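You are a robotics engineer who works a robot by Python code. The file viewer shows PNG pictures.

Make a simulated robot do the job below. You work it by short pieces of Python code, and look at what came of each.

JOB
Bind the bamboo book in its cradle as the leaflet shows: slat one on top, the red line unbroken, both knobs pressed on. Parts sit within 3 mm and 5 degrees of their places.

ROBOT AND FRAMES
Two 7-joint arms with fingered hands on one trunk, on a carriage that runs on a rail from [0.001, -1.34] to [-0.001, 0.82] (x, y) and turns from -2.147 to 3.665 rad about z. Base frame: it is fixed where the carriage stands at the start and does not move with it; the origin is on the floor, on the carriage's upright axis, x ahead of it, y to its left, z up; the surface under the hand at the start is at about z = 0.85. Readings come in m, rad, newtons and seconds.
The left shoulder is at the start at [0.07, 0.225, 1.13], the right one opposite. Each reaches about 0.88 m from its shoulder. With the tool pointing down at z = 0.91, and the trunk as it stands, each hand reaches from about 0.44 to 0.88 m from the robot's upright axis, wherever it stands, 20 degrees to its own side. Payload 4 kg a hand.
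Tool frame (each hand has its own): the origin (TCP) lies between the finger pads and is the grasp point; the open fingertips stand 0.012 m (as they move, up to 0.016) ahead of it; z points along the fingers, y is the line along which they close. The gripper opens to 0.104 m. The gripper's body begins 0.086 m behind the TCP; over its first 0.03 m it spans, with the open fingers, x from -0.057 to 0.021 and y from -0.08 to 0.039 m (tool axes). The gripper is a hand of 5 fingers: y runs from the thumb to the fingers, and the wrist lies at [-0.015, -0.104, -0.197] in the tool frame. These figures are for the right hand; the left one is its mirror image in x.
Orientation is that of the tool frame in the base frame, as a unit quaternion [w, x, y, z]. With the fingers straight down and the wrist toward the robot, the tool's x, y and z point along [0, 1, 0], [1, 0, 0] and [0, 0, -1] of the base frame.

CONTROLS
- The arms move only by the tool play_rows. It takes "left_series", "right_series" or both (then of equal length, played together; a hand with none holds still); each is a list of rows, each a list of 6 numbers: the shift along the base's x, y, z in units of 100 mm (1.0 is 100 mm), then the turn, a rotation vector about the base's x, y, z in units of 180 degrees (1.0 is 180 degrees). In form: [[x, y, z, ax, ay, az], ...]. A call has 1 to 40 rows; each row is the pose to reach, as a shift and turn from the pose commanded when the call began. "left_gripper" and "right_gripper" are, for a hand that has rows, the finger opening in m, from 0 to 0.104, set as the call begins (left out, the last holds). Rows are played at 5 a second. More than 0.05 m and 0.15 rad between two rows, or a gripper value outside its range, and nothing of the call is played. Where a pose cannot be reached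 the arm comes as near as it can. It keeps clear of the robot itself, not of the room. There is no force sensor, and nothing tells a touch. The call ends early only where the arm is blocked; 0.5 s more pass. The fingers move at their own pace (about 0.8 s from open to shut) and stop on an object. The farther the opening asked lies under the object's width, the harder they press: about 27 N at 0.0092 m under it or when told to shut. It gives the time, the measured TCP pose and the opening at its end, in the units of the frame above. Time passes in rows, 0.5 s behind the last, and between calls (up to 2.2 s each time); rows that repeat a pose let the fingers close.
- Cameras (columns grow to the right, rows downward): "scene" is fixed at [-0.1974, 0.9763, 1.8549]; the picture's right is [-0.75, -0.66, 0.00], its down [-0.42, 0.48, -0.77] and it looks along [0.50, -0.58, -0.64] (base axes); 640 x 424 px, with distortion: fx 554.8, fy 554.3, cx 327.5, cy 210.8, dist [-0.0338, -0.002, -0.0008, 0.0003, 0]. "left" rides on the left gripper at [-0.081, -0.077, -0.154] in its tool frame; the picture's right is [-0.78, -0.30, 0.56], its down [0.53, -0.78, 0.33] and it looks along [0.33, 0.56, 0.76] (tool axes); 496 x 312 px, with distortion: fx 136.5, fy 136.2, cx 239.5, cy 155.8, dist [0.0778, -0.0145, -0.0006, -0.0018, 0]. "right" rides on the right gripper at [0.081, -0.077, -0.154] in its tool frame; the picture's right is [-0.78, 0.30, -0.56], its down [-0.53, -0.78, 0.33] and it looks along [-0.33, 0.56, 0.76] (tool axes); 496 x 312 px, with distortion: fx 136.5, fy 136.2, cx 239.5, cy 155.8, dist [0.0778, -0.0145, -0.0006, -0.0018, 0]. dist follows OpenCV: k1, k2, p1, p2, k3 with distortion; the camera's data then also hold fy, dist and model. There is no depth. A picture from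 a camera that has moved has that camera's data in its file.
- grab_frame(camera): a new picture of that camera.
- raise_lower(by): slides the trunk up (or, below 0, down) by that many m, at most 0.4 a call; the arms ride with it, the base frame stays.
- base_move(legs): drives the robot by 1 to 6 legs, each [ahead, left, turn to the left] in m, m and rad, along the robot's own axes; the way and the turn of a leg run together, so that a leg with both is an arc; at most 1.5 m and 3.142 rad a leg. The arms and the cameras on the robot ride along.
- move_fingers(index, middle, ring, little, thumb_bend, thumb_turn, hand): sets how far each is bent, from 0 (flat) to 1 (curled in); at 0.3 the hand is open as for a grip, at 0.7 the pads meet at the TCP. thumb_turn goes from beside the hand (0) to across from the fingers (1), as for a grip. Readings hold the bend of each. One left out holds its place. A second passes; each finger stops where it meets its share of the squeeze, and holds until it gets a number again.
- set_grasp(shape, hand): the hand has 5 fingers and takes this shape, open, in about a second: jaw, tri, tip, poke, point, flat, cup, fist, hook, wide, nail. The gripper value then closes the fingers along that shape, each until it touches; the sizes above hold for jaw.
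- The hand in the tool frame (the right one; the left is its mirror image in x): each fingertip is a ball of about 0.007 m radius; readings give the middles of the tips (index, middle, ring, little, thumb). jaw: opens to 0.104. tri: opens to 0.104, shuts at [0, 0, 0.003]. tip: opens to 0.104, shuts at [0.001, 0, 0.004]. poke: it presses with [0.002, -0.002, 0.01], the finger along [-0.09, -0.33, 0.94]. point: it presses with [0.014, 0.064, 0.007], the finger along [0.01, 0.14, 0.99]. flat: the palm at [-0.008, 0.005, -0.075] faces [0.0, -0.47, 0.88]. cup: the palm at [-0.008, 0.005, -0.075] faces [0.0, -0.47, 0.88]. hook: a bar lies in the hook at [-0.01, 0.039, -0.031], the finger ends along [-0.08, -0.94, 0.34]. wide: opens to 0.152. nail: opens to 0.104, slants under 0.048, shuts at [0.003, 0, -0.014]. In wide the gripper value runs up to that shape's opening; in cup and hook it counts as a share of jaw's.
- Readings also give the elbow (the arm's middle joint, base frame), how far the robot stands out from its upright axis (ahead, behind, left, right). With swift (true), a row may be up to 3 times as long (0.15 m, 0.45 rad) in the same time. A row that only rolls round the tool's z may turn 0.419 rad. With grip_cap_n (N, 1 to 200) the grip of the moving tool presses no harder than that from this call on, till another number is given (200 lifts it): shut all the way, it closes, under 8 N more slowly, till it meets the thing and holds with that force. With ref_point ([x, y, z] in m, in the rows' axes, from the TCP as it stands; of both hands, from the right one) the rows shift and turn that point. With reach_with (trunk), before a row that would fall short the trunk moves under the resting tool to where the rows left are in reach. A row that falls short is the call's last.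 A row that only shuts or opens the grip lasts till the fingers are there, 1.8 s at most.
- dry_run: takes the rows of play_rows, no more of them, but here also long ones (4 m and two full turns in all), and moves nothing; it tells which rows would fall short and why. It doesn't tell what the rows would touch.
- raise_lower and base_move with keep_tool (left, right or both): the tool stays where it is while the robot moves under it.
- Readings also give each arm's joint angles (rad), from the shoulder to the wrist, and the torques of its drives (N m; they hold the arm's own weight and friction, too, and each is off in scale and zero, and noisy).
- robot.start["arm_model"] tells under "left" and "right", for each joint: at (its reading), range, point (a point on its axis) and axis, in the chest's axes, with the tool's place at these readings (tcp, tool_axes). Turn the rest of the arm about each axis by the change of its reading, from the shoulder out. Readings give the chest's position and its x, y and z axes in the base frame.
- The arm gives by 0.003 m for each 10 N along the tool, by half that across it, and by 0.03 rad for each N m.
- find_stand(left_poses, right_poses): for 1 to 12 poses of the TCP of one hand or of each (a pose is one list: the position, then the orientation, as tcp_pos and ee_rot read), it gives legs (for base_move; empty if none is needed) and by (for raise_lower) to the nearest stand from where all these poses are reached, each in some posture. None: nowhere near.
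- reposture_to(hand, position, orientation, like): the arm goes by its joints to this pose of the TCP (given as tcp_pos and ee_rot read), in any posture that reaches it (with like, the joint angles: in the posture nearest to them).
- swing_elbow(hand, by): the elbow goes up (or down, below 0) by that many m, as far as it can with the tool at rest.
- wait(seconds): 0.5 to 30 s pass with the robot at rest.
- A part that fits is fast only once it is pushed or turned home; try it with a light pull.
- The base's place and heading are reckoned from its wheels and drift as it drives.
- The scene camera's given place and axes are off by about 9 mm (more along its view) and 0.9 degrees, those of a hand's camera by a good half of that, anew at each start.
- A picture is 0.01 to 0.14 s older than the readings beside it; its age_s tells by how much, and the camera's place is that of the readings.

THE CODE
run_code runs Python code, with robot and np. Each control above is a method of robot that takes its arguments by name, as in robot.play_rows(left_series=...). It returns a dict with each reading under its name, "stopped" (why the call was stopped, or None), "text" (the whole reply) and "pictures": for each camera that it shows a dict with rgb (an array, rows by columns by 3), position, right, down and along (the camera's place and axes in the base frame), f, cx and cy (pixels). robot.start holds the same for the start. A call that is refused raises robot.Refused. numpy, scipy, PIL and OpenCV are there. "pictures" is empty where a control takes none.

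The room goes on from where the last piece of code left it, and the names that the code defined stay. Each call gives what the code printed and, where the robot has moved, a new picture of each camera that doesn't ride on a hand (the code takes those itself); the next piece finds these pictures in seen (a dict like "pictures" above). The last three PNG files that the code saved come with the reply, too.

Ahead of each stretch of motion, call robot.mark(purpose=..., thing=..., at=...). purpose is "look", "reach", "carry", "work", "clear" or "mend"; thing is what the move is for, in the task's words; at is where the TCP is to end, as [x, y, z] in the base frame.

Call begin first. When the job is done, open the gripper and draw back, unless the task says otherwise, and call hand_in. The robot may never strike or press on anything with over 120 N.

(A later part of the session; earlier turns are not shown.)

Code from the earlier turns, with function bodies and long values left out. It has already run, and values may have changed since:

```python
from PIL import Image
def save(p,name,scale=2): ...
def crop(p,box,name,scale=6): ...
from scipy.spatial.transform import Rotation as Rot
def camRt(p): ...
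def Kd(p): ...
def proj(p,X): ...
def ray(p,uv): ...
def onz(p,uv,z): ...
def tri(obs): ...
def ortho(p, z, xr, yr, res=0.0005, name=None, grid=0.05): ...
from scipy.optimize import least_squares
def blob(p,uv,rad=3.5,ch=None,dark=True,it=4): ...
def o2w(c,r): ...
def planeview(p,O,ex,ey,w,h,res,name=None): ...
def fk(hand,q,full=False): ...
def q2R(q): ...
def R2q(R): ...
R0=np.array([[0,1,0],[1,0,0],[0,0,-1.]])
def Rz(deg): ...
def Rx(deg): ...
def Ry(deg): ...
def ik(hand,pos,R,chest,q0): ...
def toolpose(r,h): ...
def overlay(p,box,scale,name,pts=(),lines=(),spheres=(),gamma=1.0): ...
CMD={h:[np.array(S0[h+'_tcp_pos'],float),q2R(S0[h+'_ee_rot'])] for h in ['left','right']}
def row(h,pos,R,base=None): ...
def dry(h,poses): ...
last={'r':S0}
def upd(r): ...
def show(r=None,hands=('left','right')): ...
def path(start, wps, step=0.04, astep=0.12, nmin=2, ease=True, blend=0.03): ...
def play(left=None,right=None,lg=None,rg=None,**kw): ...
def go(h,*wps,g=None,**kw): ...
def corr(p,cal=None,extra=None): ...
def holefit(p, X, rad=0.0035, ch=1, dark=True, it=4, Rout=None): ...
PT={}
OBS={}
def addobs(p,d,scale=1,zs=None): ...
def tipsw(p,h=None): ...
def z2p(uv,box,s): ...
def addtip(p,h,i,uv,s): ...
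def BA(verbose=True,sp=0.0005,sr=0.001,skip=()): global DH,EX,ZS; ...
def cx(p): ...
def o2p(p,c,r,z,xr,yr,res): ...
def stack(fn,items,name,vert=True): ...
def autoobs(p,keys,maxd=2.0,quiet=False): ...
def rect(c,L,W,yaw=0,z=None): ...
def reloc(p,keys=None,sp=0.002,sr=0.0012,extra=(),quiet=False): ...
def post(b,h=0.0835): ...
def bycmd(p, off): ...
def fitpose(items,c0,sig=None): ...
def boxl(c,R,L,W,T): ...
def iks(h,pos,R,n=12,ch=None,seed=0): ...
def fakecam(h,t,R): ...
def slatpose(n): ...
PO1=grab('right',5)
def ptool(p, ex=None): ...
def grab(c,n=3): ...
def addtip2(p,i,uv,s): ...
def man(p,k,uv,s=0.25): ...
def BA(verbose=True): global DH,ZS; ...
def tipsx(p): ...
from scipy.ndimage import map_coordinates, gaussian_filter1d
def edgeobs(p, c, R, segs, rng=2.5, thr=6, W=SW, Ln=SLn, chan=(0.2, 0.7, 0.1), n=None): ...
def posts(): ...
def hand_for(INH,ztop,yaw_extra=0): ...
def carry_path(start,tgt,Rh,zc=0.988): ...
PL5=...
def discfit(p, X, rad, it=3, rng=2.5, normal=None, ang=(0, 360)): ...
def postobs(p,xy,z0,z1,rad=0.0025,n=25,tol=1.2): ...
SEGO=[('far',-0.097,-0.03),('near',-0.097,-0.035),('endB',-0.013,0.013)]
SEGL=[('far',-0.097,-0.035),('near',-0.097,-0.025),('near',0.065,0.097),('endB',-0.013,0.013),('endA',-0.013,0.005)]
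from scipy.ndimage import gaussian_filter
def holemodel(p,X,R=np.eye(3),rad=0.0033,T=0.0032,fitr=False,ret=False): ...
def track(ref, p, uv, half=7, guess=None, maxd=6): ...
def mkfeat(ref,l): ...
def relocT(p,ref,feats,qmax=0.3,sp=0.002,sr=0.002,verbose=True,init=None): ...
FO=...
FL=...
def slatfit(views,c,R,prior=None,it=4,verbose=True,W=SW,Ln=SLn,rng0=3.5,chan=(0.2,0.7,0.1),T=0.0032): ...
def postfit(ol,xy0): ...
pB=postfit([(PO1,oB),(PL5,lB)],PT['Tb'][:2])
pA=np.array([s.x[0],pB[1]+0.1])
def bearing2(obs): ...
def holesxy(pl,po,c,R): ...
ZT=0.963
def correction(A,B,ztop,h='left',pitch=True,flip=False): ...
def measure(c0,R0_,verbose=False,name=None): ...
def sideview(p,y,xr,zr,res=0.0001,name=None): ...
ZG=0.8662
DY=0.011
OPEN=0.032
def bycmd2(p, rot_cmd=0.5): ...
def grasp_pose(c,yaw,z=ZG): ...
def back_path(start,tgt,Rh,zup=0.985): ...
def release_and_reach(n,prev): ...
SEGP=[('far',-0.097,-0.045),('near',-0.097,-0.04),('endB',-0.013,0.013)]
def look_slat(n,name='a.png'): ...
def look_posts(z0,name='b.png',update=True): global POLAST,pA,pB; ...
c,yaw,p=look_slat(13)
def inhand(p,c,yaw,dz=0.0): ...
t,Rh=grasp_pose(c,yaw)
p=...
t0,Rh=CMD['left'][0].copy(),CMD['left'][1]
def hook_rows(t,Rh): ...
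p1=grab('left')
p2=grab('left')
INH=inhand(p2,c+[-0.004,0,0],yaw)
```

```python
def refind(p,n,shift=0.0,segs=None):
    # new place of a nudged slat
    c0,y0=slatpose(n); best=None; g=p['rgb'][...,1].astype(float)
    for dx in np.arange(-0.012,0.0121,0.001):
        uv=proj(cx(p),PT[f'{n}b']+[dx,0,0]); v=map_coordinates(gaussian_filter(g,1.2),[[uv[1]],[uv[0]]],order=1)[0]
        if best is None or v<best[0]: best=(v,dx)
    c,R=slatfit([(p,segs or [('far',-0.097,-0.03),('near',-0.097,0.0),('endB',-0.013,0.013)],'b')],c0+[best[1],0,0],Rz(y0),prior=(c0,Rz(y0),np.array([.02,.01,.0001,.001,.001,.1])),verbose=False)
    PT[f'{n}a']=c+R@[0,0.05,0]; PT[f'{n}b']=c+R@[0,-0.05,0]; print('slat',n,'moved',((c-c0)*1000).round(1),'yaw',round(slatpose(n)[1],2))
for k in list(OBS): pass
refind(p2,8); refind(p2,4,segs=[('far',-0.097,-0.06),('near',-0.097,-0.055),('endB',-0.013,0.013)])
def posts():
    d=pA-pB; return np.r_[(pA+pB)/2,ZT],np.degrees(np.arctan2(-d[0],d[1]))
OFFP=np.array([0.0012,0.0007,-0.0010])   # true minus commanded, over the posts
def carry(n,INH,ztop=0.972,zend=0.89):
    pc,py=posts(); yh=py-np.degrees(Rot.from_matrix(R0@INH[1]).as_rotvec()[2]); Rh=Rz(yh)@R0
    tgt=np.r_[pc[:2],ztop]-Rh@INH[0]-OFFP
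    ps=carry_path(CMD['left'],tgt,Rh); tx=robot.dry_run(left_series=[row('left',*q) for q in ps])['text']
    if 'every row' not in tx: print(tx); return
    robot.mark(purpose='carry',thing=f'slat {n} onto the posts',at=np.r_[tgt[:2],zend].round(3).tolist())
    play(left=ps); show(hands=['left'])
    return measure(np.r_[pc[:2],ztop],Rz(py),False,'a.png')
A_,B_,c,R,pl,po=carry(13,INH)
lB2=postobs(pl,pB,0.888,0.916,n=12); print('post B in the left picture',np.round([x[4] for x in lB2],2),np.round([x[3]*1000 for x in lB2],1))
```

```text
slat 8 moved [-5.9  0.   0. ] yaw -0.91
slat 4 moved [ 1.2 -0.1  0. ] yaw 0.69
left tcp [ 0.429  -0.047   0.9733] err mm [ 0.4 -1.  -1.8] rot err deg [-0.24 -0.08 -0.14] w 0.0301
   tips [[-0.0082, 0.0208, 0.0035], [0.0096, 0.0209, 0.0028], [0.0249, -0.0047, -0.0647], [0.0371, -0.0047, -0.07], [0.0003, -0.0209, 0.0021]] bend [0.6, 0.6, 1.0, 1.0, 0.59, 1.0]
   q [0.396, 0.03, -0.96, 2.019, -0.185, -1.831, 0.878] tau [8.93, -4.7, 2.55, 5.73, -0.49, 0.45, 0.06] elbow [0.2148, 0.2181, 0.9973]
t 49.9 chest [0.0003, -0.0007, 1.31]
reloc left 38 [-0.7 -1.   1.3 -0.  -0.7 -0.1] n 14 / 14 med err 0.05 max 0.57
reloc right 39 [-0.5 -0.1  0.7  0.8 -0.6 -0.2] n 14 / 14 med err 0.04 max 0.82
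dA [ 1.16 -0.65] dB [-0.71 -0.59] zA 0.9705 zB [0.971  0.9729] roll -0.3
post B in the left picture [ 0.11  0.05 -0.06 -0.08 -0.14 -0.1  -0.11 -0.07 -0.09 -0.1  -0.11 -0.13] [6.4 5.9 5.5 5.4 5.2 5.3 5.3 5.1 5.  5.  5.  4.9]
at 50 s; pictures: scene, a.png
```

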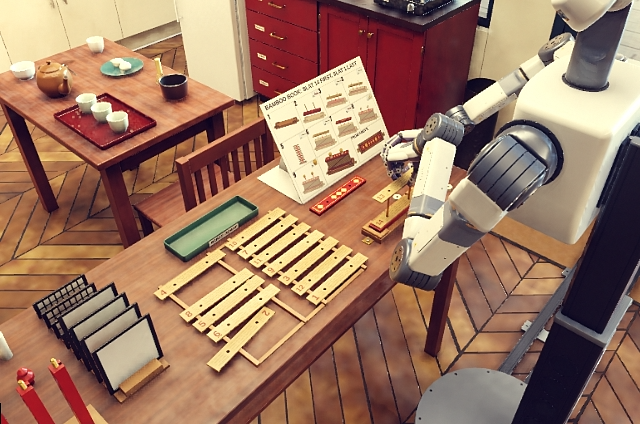

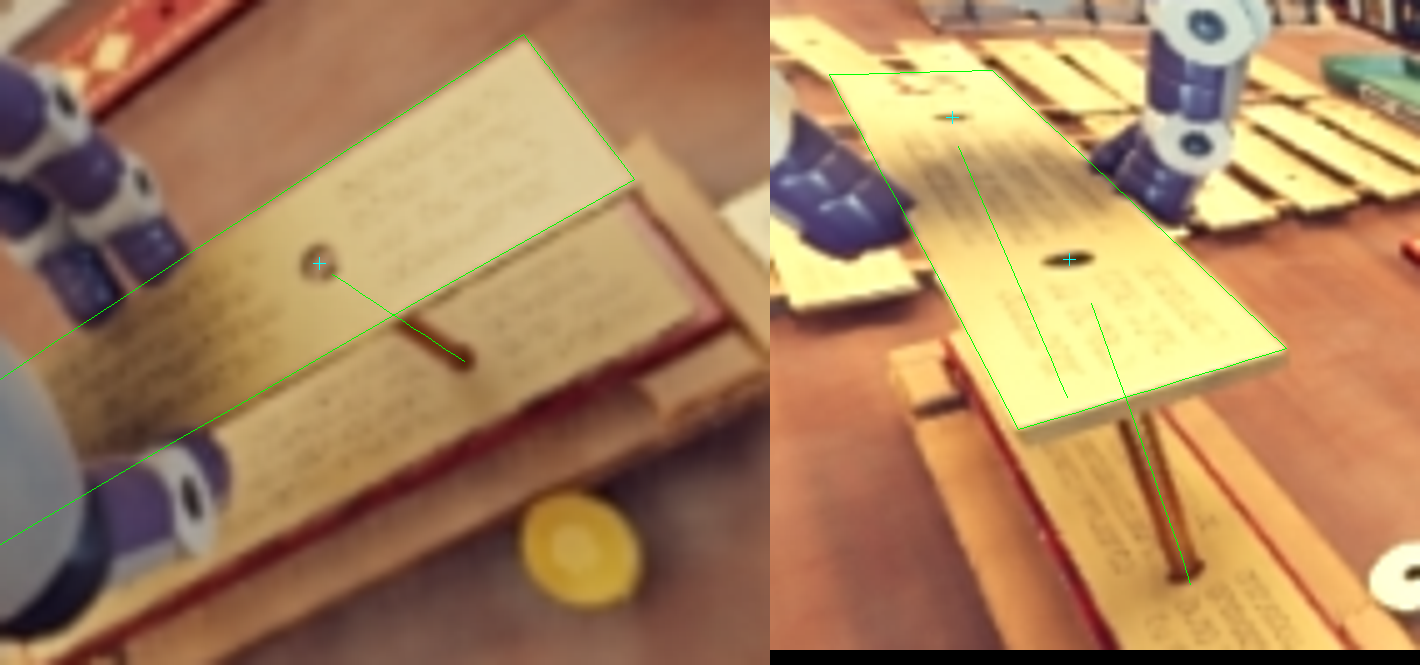

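```python
def upd_posty(pl,z0):
    global pA,pB
    o=[x for x in postobs(pl,pB,z0+0.008,0.917,n=12) if abs(x[3]-0.0051)<0.0005]
    if len(o)<4: print('post y: not seen'); return 0
    s=least_squares(lambda x:[(proj(cx(pl),np.array([pB[0],x[0],z]))-uv)@nr for z,uv,nr,_,_ in o],[pB[1]],x_scale=1e-3,loss='soft_l1',f_scale=0.1)
    d=s.x[0]-pB[1]; pB[1]+=d*0.7; pA[1]+=d*0.7; print('post y moved',round(d*1000,2),len(o)); return d
def engage(A,B,zt=0.9605):
    z0=(A[2]+B[2])/2; tg=correction(A,B,max(ZT+0.0032+0.0025,z0-0.003)); e=correction(A,B,zt)
    play(left=[tg,(tg[0]-[0,0,0.001],tg[1]),((tg[0]+e[0])/2-[0,0,0.0005],tg[1]),e]); show(hands=['left'])
    pc,py=posts(); return measure(np.r_[pc[:2],zt+0.001],Rz(py),False,'a.png')
upd_posty(pl,0.8832)
A_,B_,c,R,pl,po=engage(A_,B_)
```

```text
post y moved 0.19 11
left tcp [ 0.4293 -0.0455  0.9641] err mm [ 0.7 -0.2  0.5] rot err deg [-0.2  -0.26 -0.08] w 0.0301
   tips [[-0.0082, 0.0208, 0.0035], [0.0096, 0.0209, 0.0028], [0.0249, -0.0047, -0.0647], [0.0371, -0.0047, -0.07], [0.0003, -0.0209, 0.0021]] bend [0.6, 0.6, 1.0, 1.0, 0.59, 1.0]
   q [0.389, 0.028, -0.979, 1.993, -0.215, -1.827, 0.892] tau [8.61, -4.79, 2.57, 5.66, -0.32, 0.37, -0.01] elbow [0.2087, 0.2184, 0.9998]
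t 51.2 chest [0.0003, -0.0008, 1.31]
reloc left 40 [-0.  -1.5  0.3  1.9  1.5  1.6] n 14 / 14 med err 0.07 max 0.59
reloc right 41 [-0.7  0.3  0.5  0.7 -0.5 -0.1] n 14 / 14 med err 0.02 max 0.42
dA [-0.83 -0.08] dB [-1.12 -0.07] zA 0.9609 zB [0.9602 0.9617] roll -0.4
at 51 s; pictures: scene, a.png
```

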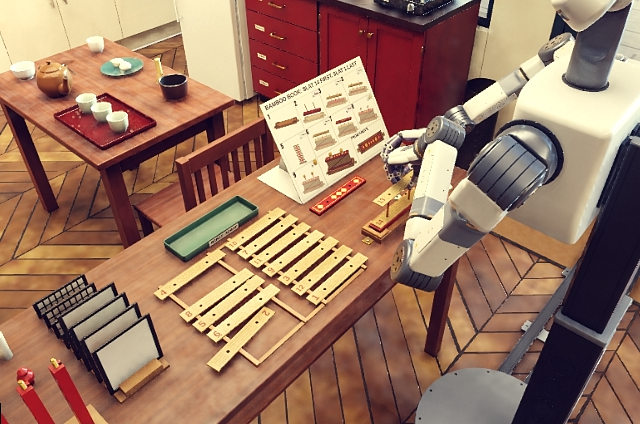

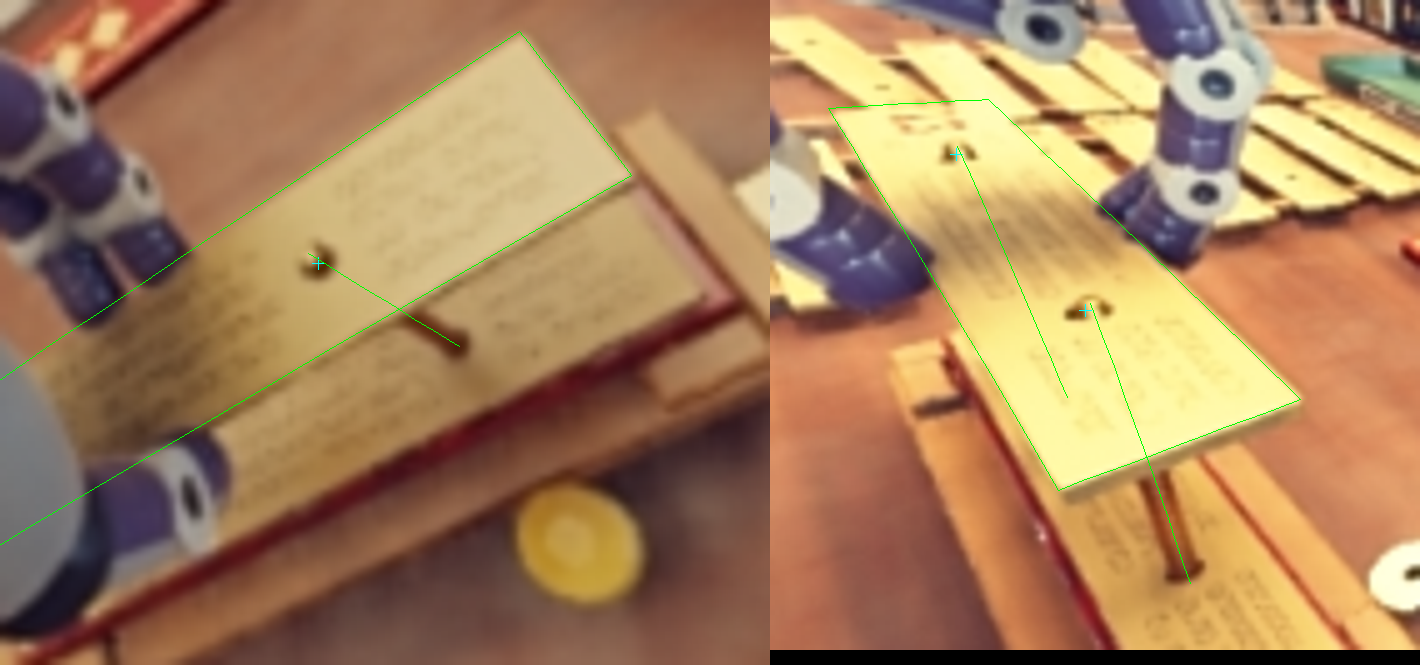

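```python
def stack_top(n): return 0.880+0.0032*(15-n)
def slide_down(n,c):
    pc,py=posts(); zt=max(stack_top(n)+0.002,0.8895)
    d=np.r_[np.clip((pc-c)[:2],-0.0007,0.0007),zt-c[2]]; t=CMD['left'][0]+d
    print('slide',(d*1000).round(1)); go('left',(np.r_[t[:2],CMD['left'][0][2]-0.008],CMD['left'][1]),(t,CMD['left'][1]),step=0.016,blend=0.003); show(hands=['left'])
def check_down(n):
    po=grab('right'); relocT(po,PO1,FO,init=EX[PO1['id']],sr=0.004); pc,py=posts()
    overlay(cx(po),(50,90,220,270),5,'c.png',lines=[rect(np.r_[pc[:2],stack_top(n)+0.002],0.2,0.032,py)])
slide_down(13,c); check_down(13)
release_and_reach(12,13)
c,yaw,p=look_slat(12); po=look_posts(stack_top(13))
```

```text
slide [  0.7  -0.1 -71.6]
left tcp [ 0.4308 -0.045   0.8928] err mm [1.5 0.5 0.8] rot err deg [-0.12 -0.34 -0.08] w 0.0302
   tips [[-0.008, 0.0211, 0.003], [0.0096, 0.0209, 0.0028], [0.0249, -0.0047, -0.0647], [0.0371, -0.0047, -0.07], [0.0003, -0.0209, 0.0021]] bend [0.6, 0.6, 1.0, 1.0, 0.59, 1.0]
   q [0.314, 0.086, -1.019, 1.868, -0.248, -1.625, 0.972] tau [6.75, -3.91, 1.8, 5.53, -0.26, 0.23, 0.04] elbow [0.1843, 0.2405, 0.9878]
t 52.7 chest [-0.0001, -0.0007, 1.3102]
reloc right 42 [-0.3 -0.7  0.9  0.7 -0.5  0.1] n 13 / 14 med err 0.03 max 0.12
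left tcp [0.4439 0.2481 0.8879] err mm [ 0.   0.3 -0.3] rot err deg [0.   0.   0.03] w 0.0332
   tips [[-0.0083, 0.0228, 0.0036], [0.0092, 0.0229, 0.0038], [0.0256, -0.0066, -0.0562], [0.0371, -0.0086, -0.0622], [0.0009, -0.0241, 0.0026]] bend [0.58, 0.58, 0.95, 0.96, 0.57, 1.0]
   q [-0.038, 0.719, -0.389, 2.142, 0.236, -1.237, 0.714] tau [5.57, 6.11, 4.51, 5.64, -0.4, 0.43, 0.02] elbow [0.0771, 0.4419, 1.0482]
t 56.3 chest [0.0002, -0.0007, 1.3103]
slat 12 seen - known mm [ 1.8 -0.2  0. ] yaw 1.07 1.59
reloc right 44 [-1.  -0.5  0.9  0.6 -0.3  0. ] n 14 / 14 med err 0.04 max 0.55
posts moved [(np.float64(-0.86), 19), (np.float64(-0.36), 17)] [0.4292 0.016 ] [ 0.4294 -0.084 ]
at 56 s; pictures: scene, c.png, a.png, b.png
```

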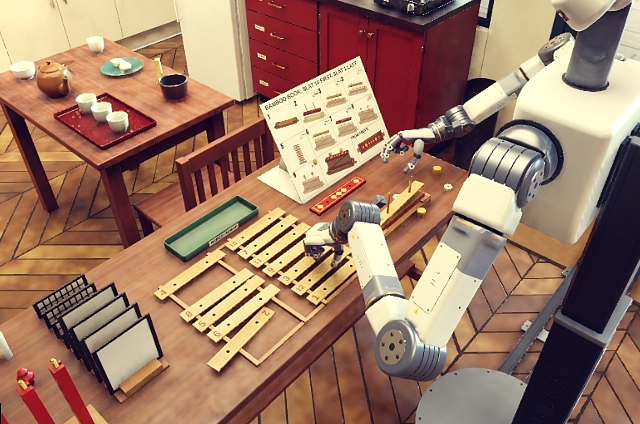

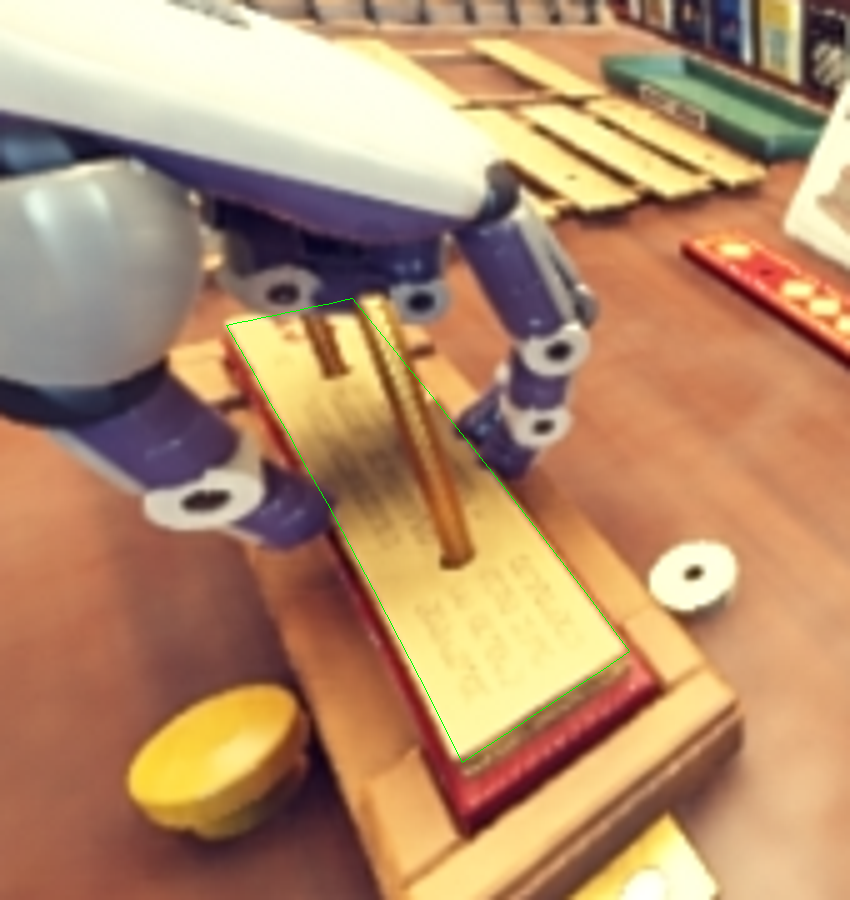

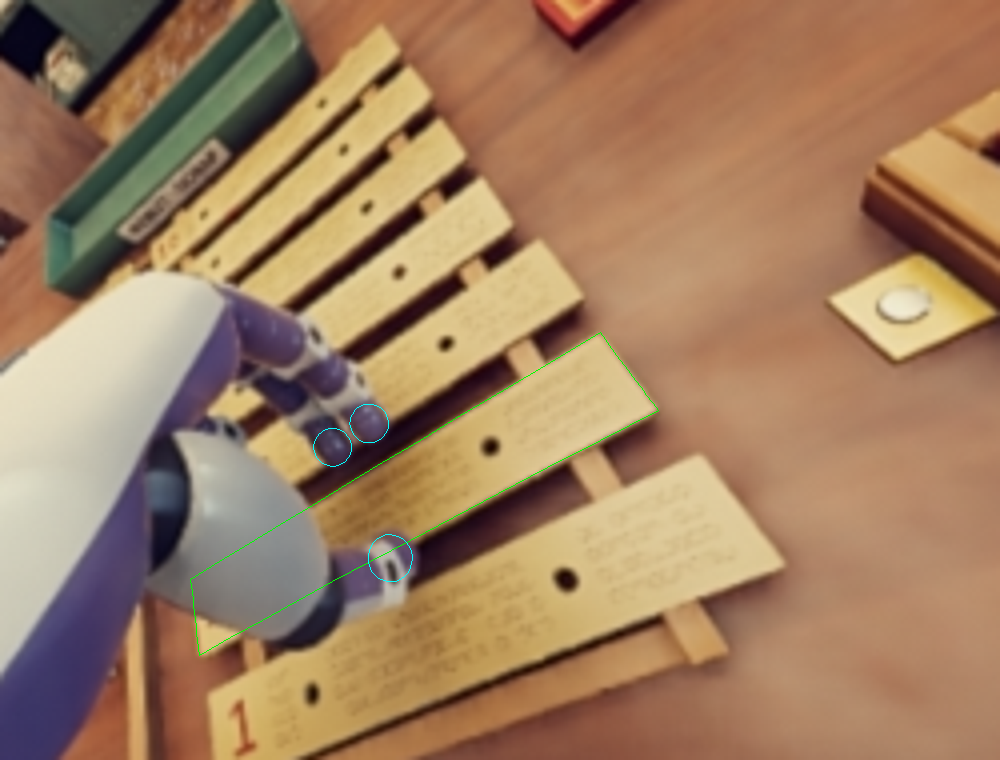

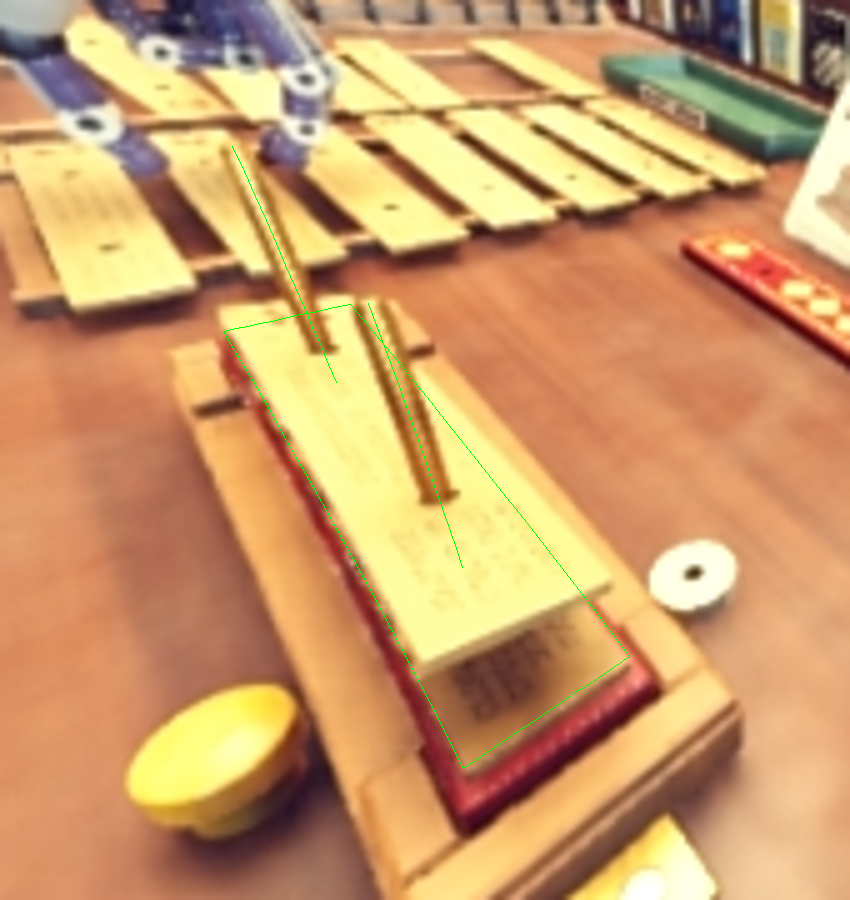

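```python
pc,py=posts()
hb=holefit(po,np.r_[pB,0.910]); 
for nm,q,uv in [('A',pA,z2p((323,348),(50,90),5)),('B',pB,z2p((438,495),(50,90),5))]:
    c0,d=ray(cx(po),uv); d=d[0]; print(nm,'height',(c0[2]+d[2]*np.linalg.norm(q-c0[:2])/np.linalg.norm(d[:2])).round(4))
autoobs(p,['1a','1b','3b','9b','11b','12b'],3.0,quiet=True); reloc(p,sr=0.002); print('true-cmd at slat 12',np.round((ptool(p)[0]-p['cmd'])*1000,1))
robot.mark(purpose='mend',thing='slat 13, hung up on the posts',at=[0.429,-0.052,0.898])
s=CMD['left'][0]; Rh=R0.copy(); x,y=pc[0]-0.0005,-0.0525
ps=path(CMD['left'],[(s+[0,0,0.04],CMD['left'][1]),((0.46,0.12,0.985),Rh),((x,y,0.99),Rh),((x,y,0.935),Rh)],step=0.04,blend=0.025)+path(((x,y,0.935),Rh),[((x,y,0.899),Rh)],step=0.009)
r=dry('left',ps)
if 'every row' in r['text']:
    play(left=ps,lg=0.008); show(hands=['left']); check_down(13)
```

```text
A height 0.8996
B height 0.9115
reloc 43 [ 0.3 -0.7 -1.5 -0.2  1.1  0.3] rms 0.06 n 6
true-cmd at slat 12 [-1.   0.4  0.4]
every row is in reach
left fingertips at the last pose, as now bent (base frame): [[0.453, -0.06, 0.895], [0.453, -0.043, 0.895], [0.423, -0.027, 0.955], [0.422, -0.015, 0.961], [0.406, -0.052, 0.896]]
left tcp [ 0.43   -0.0519  0.9019] err mm [1.2 0.6 2.9] rot err deg [-0.16 -0.49  0.16] w 0.0087
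   tips [[-0.0079, 0.0106, 0.0034], [0.0086, 0.0112, 0.0042], [0.0242, -0.0067, -0.0552], [0.0362, -0.0081, -0.0618], [0.0002, -0.0116, 0.0035]] bend [0.67, 0.67, 0.95, 0.96, 0.66, 1.0]
   q [0.332, 0.079, -1.026, 1.88, -0.236, -1.639, 0.998] tau [5.05, -2.73, 1.6, 3.74, 0.25, -0.33, -0.08] elbow [0.1894, 0.2349, 0.9901]
t 60.4 chest [-0.0007, -0.0002, 1.3096]
reloc right 45 [ 0.2  1.4  0.3  1.1 -0.8 -0.2] n 13 / 14 med err 0.06 max 0.54
at 60 s; pictures: scene, c.png
```

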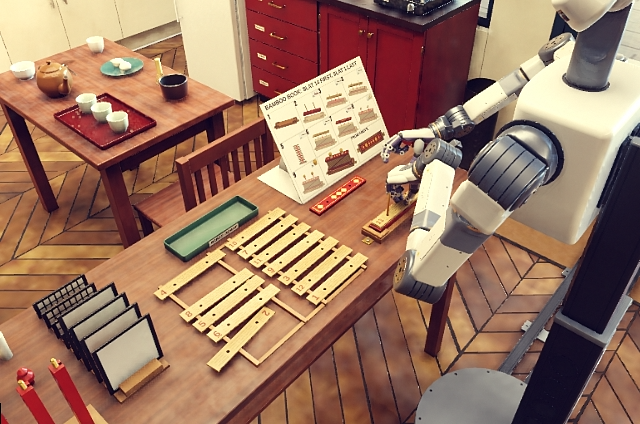

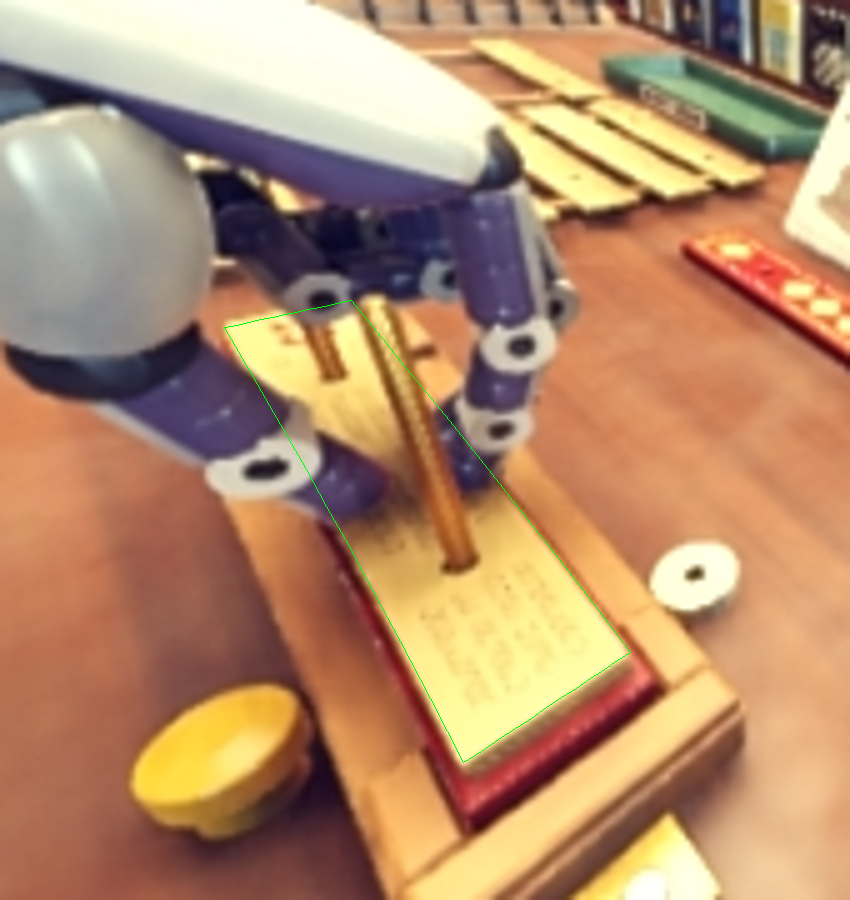

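```python
robot.mark(purpose='clear',thing='slat 13',at=[0.429,-0.052,0.985])
go('left',CMD['left'][0]+[0,0,0.03],step=0.02)
c12,y12=slatpose(12); OFFG=np.array([-0.001,0.0004,0])
t,Rh=grasp_pose(c12+[0.0012,0,0],1.3); ps=back_path(CMD['left'],t+[0,0,0.022],Rh)
robot.mark(purpose='reach',thing='slat 12',at=t.round(3).tolist())
play(left=ps,lg=OPEN); show(hands=['left'])
def stack_fit(po,n,name='b.png'):
    pc,py=posts(); c0=np.r_[pc[:2],stack_top(n)]
    c,R=slatfit([(po,[('far',-0.097,-0.04),('near',-0.097,0.07),('endB',-0.013,0.013),('endA',-0.013,0.003)],'')],c0,Rz(py),prior=(c0,Rz(py),np.array([.001,.0005,.01,.1,.005,.02])),verbose=False,rng0=2.5)
    print('top slat',n,'z',c[2].round(4),'expected',round(stack_top(n),4),'xy off',((c-c0)[:2]*1000).round(1),'rot',np.degrees(Rot.from_matrix(R).as_rotvec()).round(1))
    overlay(cx(po),(50,90,220,270),5,name,lines=boxl(c,R,0.2,0.032,0.004)[:1]+[np.array([[*q,c[2]],[*q,ZT]]) for q in(pA,pB)])
    return c,R
def stack_top(n): return 0.880+0.004*(15-n)
c,yaw,p=look_slat(12); po=look_posts(stack_top(13),None); stack_fit(po,13);
```

```text
left tcp [0.4467 0.2467 0.8881] err mm [ 1.7 -1.1 -0.1] rot err deg [ 0.    0.   -0.09] w 0.0328
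   tips [[-0.0092, 0.0236, 0.0041], [0.009, 0.0233, 0.0042], [0.0242, -0.0067, -0.0552], [0.036, -0.0077, -0.061], [-0.0002, -0.0247, 0.0026]] bend [0.57, 0.58, 0.95, 0.96, 0.58, 1.0]
   q [-0.017, 0.731, -0.415, 2.131, 0.239, -1.229, 0.726] tau [5.28, 6.66, 4.66, 6.13, -0.43, 0.43, 0.07] elbow [0.0832, 0.4447, 1.0518]
t 64.4 chest [-0.0004, 0.0006, 1.3092]
slat 12 seen - known mm [0.2 1.5 0. ] yaw 1.29 1.59
reloc right 47 [-0.6 -1.   1.1  0.5 -0.5 -0. ] n 14 / 14 med err 0.02 max 0.33
posts moved [(np.float64(0.04), 19), (np.float64(0.08), 24)] [0.4292 0.016 ] [ 0.4294 -0.084 ]
top slat 13 z 0.889 expected 0.888 xy off [-0.6 -0. ] rot [ 0.4 -0.  -0.1]
at 64 s; pictures: scene, a.png, b.png
```

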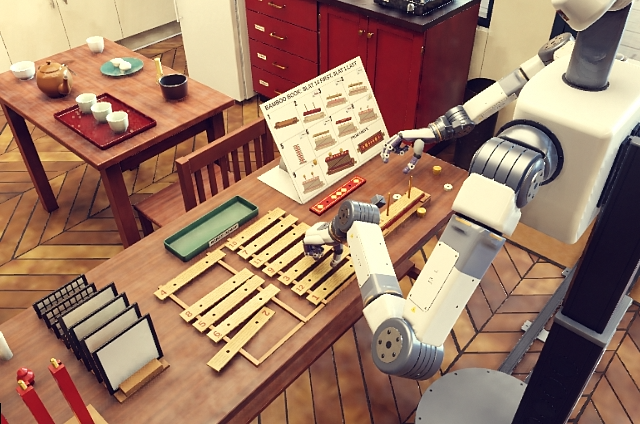

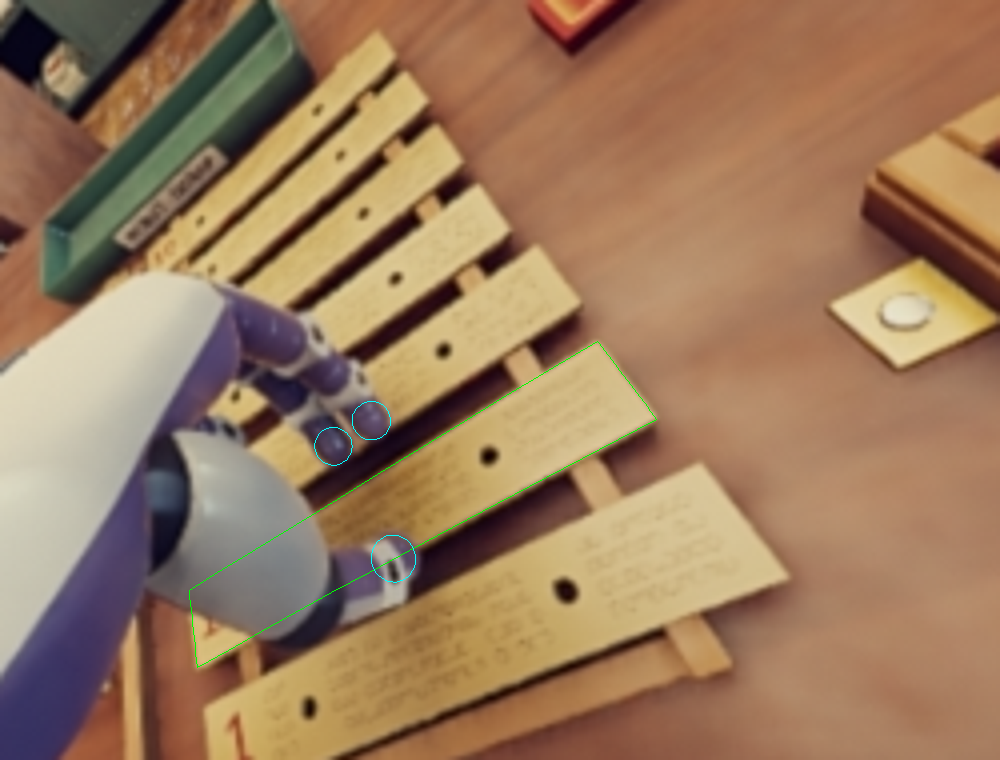

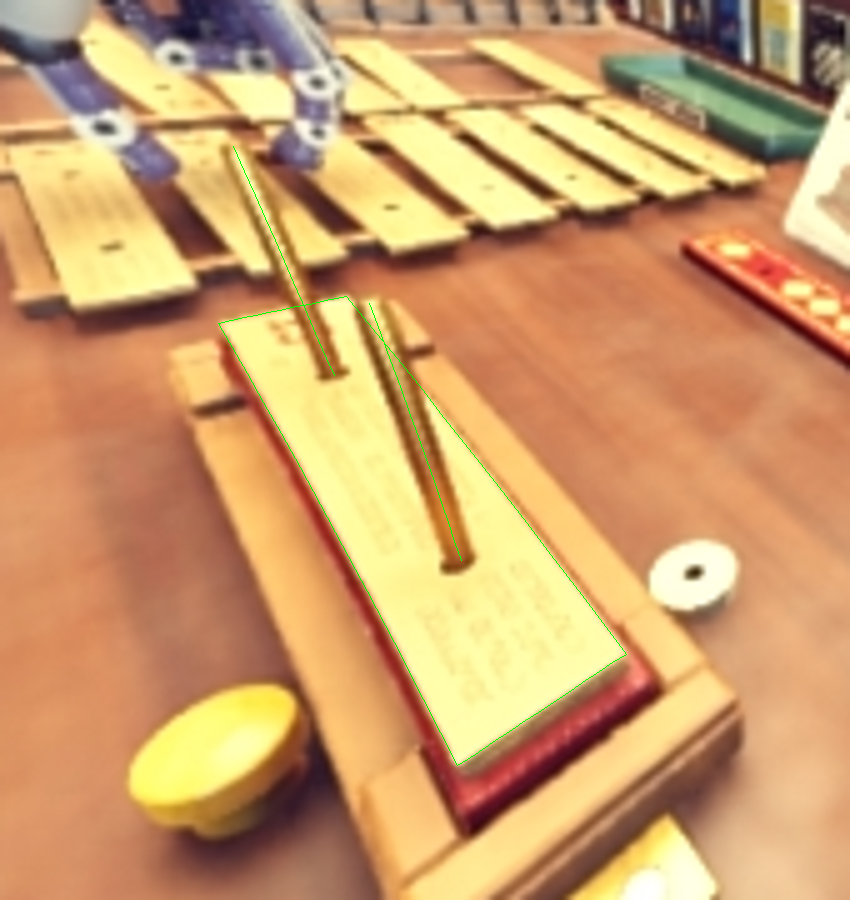

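```python
def pinch(n,c,yaw,hook=False,xoff=0.0,zg=ZG,keys=()):
    t,Rh=grasp_pose(c,yaw,zg); t[0]+=xoff
    if hook:
        ps=[(np.r_[t[0]-0.0003,t[1],z],Rh) for z in(0.881,0.873)]+[(np.r_[t[0]-0.001,t[1],0.870],Rh),(np.r_[t[0]-0.0048,t[1],0.869],Rh),(np.r_[t[0]-0.0048,t[1],0.868],Rh),(np.r_[t[0]-0.0037,t[1],zg],Rh)]
        play(left=ps); c=c+[-0.003,0,0]
    else: go('left',(t,Rh),step=0.012)
    r=play(lg=0.026); show(hands=['left'])
    p2=grab('left'); bycmd2(p2)
    if keys:
        o=autoobs(p2,keys,2.5,quiet=True)
        if len(o)>=3: reloc(p2,sr=0.002,quiet=True); print('true-cmd',np.round((ptool(p2)[0]-p2['cmd'])*1000,1),len(o))
    t,Rt=ptool(p2); cc=t+Rt@np.array([DY,-0.0004,0]); cc[2]=c[2]
    I=inhand(p2,cc,yaw+0.5)
    overlay(cx(p2),(180,120,350,250),5,'b.png',spheres=[(x,0.007) for x in tipsx(p2)[[0,1,4]]],lines=boxl(t+Rt@I[0],Rt@I[1],0.2,0.032,0.004)[:1])
    return I,p2
INH,p2=pinch(12,c,yaw,hook=True,keys=['9b','11b','7b','10b','3b'])
refind(p2,1)
```

```text
left tcp [0.4406 0.249  0.8671] err mm [ 0.3 -0.3  0.9] rot err deg [ 0.17 -0.32 -0.16] w 0.0284
   tips [[-0.0085, 0.0203, 0.0041], [0.0087, 0.0205, 0.0039], [0.0245, -0.0067, -0.0598], [0.0363, -0.0072, -0.0666], [-0.0005, -0.0209, 0.0026]] bend [0.59, 0.6, 0.98, 0.99, 0.6, 1.0]
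   q [-0.059, 0.724, -0.421, 2.094, 0.202, -1.161, 0.731] tau [5.17, 6.82, 4.01, 4.49, -0.11, 0.09, -0.04] elbow [0.0719, 0.4453, 1.0471]
t 66.9 chest [0.0, -0.0006, 1.3103]
true-cmd [-1.2 -0.3  0.4] 5
in hand [10.3  0.3  3.2] [-0.19  0.2   1.41]
slat 1 moved [-6.1 -0.2  0. ] yaw 0.46
at 67 s; pictures: scene, b.png
```

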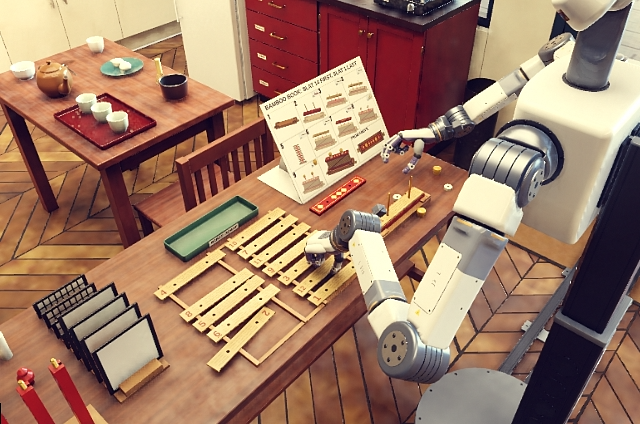

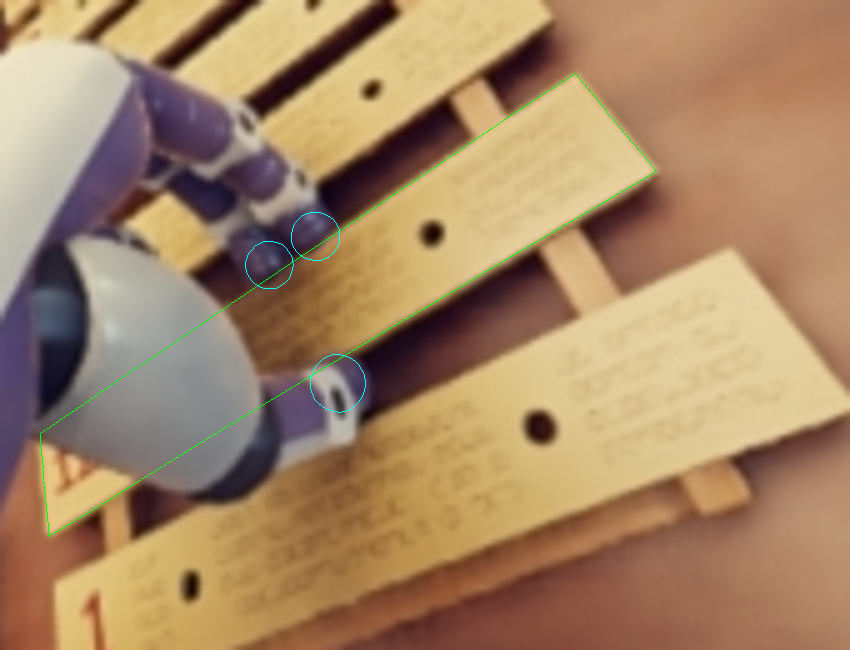

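```python
FL=[f for i,f in enumerate(FL) if i not in(10,11,13)]
OFFP=np.array([0.0008,0.0002,-0.0010])
A_,B_,c,R,pl,po=carry(12,INH,ztop=0.973); upd_posty(pl,stack_top(13))
```

```text
left tcp [ 0.4285 -0.0451  0.9766] err mm [ 0.5 -0.6 -0.6] rot err deg [-0.16  0.16 -0.02] w 0.0298
   tips [[-0.0085, 0.0203, 0.0041], [0.0087, 0.0205, 0.0039], [0.0249, -0.0032, -0.0665], [0.0373, -0.0056, -0.0701], [0.0, -0.0202, 0.0019]] bend [0.59, 0.6, 1.0, 1.0, 0.59, 1.0]
   q [0.421, 0.042, -0.976, 2.025, -0.157, -1.847, 0.906] tau [9.22, -4.53, 2.81, 5.76, -0.51, 0.44, 0.07] elbow [0.2163, 0.2227, 1.004]
t 70.3 chest [0.0003, -0.0009, 1.3109]
reloc left 49 [0.3 1.8 0.3 0.4 1.  1.7] n 10 / 11 med err 0.04 max 0.46
reloc right 50 [ 0.  -0.8  1.4  0.5 -0.8 -0.1] n 14 / 14 med err 0.04 max 0.8
dA [ 0.58 -0.73] dB [ 0.04 -0.68] zA 0.9722 zB [0.9733 0.9756] roll -0.2
post y moved 0.25 12
at 70 s; pictures: scene, a.png
```

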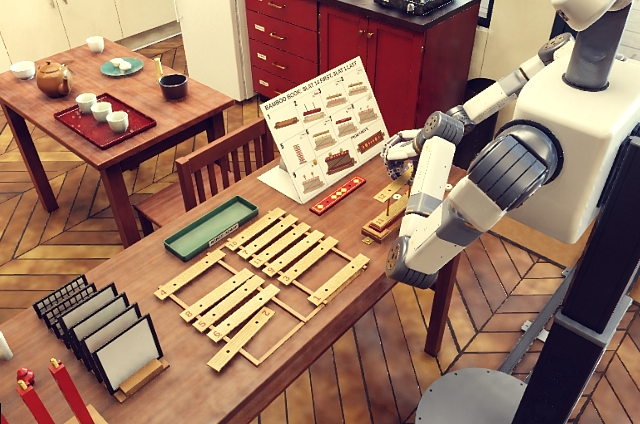

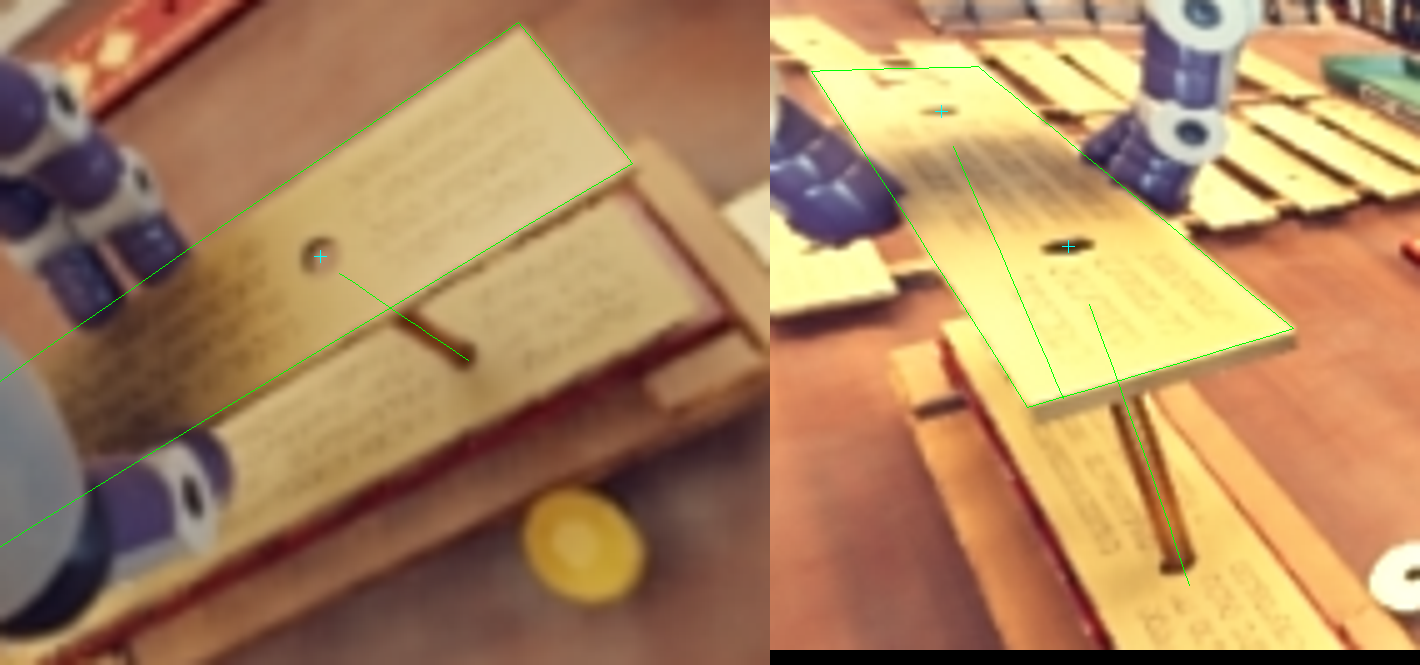

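```python
def engage(A,B,zt=0.9595):
    bx=np.array([0.0003,0,0]); z0=(A[2]+B[2])/2; tg=correction(A,B,max(ZT+0.004+0.0025,z0-0.003)); e=correction(A,B,zt); tg=(tg[0]+bx,tg[1]); e=(e[0]+bx,e[1])
    play(left=[tg,(tg[0]-[0,0,0.001],tg[1]),((tg[0]+e[0])/2-[0,0,0.0005],tg[1]),e])
    pc,py=posts(); pl=grab('left',2); po=grab('right',2); relocT(pl,PL5,FL,verbose=False); relocT(po,PO1,FO,init=EX[PO1['id']],sr=0.004,verbose=False)
    c,R=slatfit([(pl,SEGL,''),(po,SEGO+[('endA',-0.012,0.012)],'')],np.r_[pc[:2],zt+0.001],Rz(py),it=4,verbose=False)
    A=c+R@[0,0.05,0]; B=c+R@[0,-0.05,0]; ok=max(A[2],B[2])<0.9635 and np.abs(A[:2]-pA).max()<0.002 and np.abs(B[:2]-pB).max()<0.002
    print('engaged' if ok else 'NOT ENGAGED','dA',((A[:2]-pA)*1000).round(2),'dB',((B[:2]-pB)*1000).round(2),'z',A[2].round(4),B[2].round(4))
    a=overlay(cx(pl),(220,130,330,225),6,None); b=overlay(cx(po),(60,95,190,205),5,None,lines=boxl(c,R,0.2,0.032,0.004)[:1])
    I=Image.new('RGB',(a.width+b.width,max(a.height,b.height))); I.paste(a,(0,0)); I.paste(b,(a.width,0)); I.save('c.png')
    return ok,c,R,pl,po
def slide_down(n,c):
    pc,py=posts(); zt=stack_top(n)+0.0015
    d=np.r_[np.clip((pc-c)[:2],-0.0006,0.0006)+[0.0004,0],zt-c[2]]; t=CMD['left'][0]+d
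    go('left',(np.r_[t[:2],CMD['left'][0][2]-0.008],CMD['left'][1]),(t,CMD['left'][1]),step=0.016,blend=0.003)
    r=last['r']; tt,Rr=toolpose(r,'left'); print('down: err',((tt-t)*1000).round(1),np.degrees(Rot.from_matrix(Rr@CMD['left'][1].T).as_rotvec()).round(2),r['left_joint torques'])
WIDE=0.044; PRE=0.028
def release_and_reach(n,prev,xoff=0.0):
    c,yaw=slatpose(n); t,Rh=grasp_pose(c,yaw); t[0]+=xoff; s=CMD['left']
    ps=[(s[0],s[1]),(s[0]+[0,0,0.0005],s[1])]+back_path(s,t+[0,0,PRE],Rh)
    tx=robot.dry_run(left_series=[row('left',*q) for q in ps])['text']
    if 'every row' not in tx: print(tx); return False
    robot.mark(purpose='clear',thing=f'slat {prev}',at=(np.r_[s[0][:2],0.985]).round(3).tolist())
    play(lg=WIDE)
    robot.mark(purpose='reach',thing=f'slat {n}',at=t.round(3).tolist())
    play(left=ps[2:]); return True
def pinch(n,c,yaw,hook=False,xoff=0.0,zg=ZG,keys=(),op=OPEN):
    t,Rh=grasp_pose(c,yaw,zg); t[0]+=xoff
    if hook:
        ps=[(np.r_[t[0]-0.0003,t[1],z],Rh) for z in(0.889,0.882,0.874)]+[(np.r_[t[0]-0.001,t[1],0.870],Rh),(np.r_[t[0]-0.0042,t[1],0.869],Rh),(np.r_[t[0]-0.0042,t[1],0.868],Rh),(np.r_[t[0]-0.0031,t[1],zg],Rh)]
        play(left=ps,lg=op); c=c+[-0.003,0,0]
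    else: go('left',(t,Rh),step=0.011,g=op)
    r=play(lg=0.026); show(hands=['left'])
    p2=grab('left'); bycmd2(p2)
    if keys:
        o=autoobs(p2,keys,2.5,quiet=True)
        if len(o)>=3: reloc(p2,sr=0.002,quiet=True); print('true-cmd',np.round((ptool(p2)[0]-p2['cmd'])*1000,1),len(o))
    t,Rt=ptool(p2); cc=t+Rt@np.array([DY,-0.0004,0]); cc[2]=c[2]
    I=inhand(p2,cc,yaw+0.5)
    overlay(cx(p2),(180,120,350,250),5,'b.png',spheres=[(x,0.007) for x in tipsx(p2)[[0,1,4]]],lines=boxl(t+Rt@I[0],Rt@I[1],0.2,0.032,0.004)[:1])
    return I,p2
ok,c,R,pl,po=engage(A_,B_)
if ok:
    slide_down(12,c)
    if release_and_reach(11,12):
        c,yaw,p=look_slat(11); po=look_posts(stack_top(12),None); stack_fit(po,12)
```

```text
engaged dA [0.03 0.66] dB [0.87 0.67] z 0.9586 0.9589
down: err [ 1.9 -0.   0.3] [-0.08 -0.11  0.15] [8.43, -4.22, 2.78, 6.04, -0.55, 0.3, 0.06]
slat 11 seen - known mm [0.4 0.2 0. ] yaw 0.64 0.81
reloc right 54 [-0.1 -1.   1.4  0.5 -0.8 -0. ] n 14 / 14 med err 0.03 max 0.17
posts moved [(np.float64(-0.02), 17), (np.float64(0.02), 25)] [0.4292 0.0161] [ 0.4295 -0.0839]
top slat 12 z 0.8932 expected 0.892 xy off [-0.7 -0.1] rot [ 0.1 -0.   0.1]
at 78 s; pictures: scene, c.png, a.png, b.png
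```

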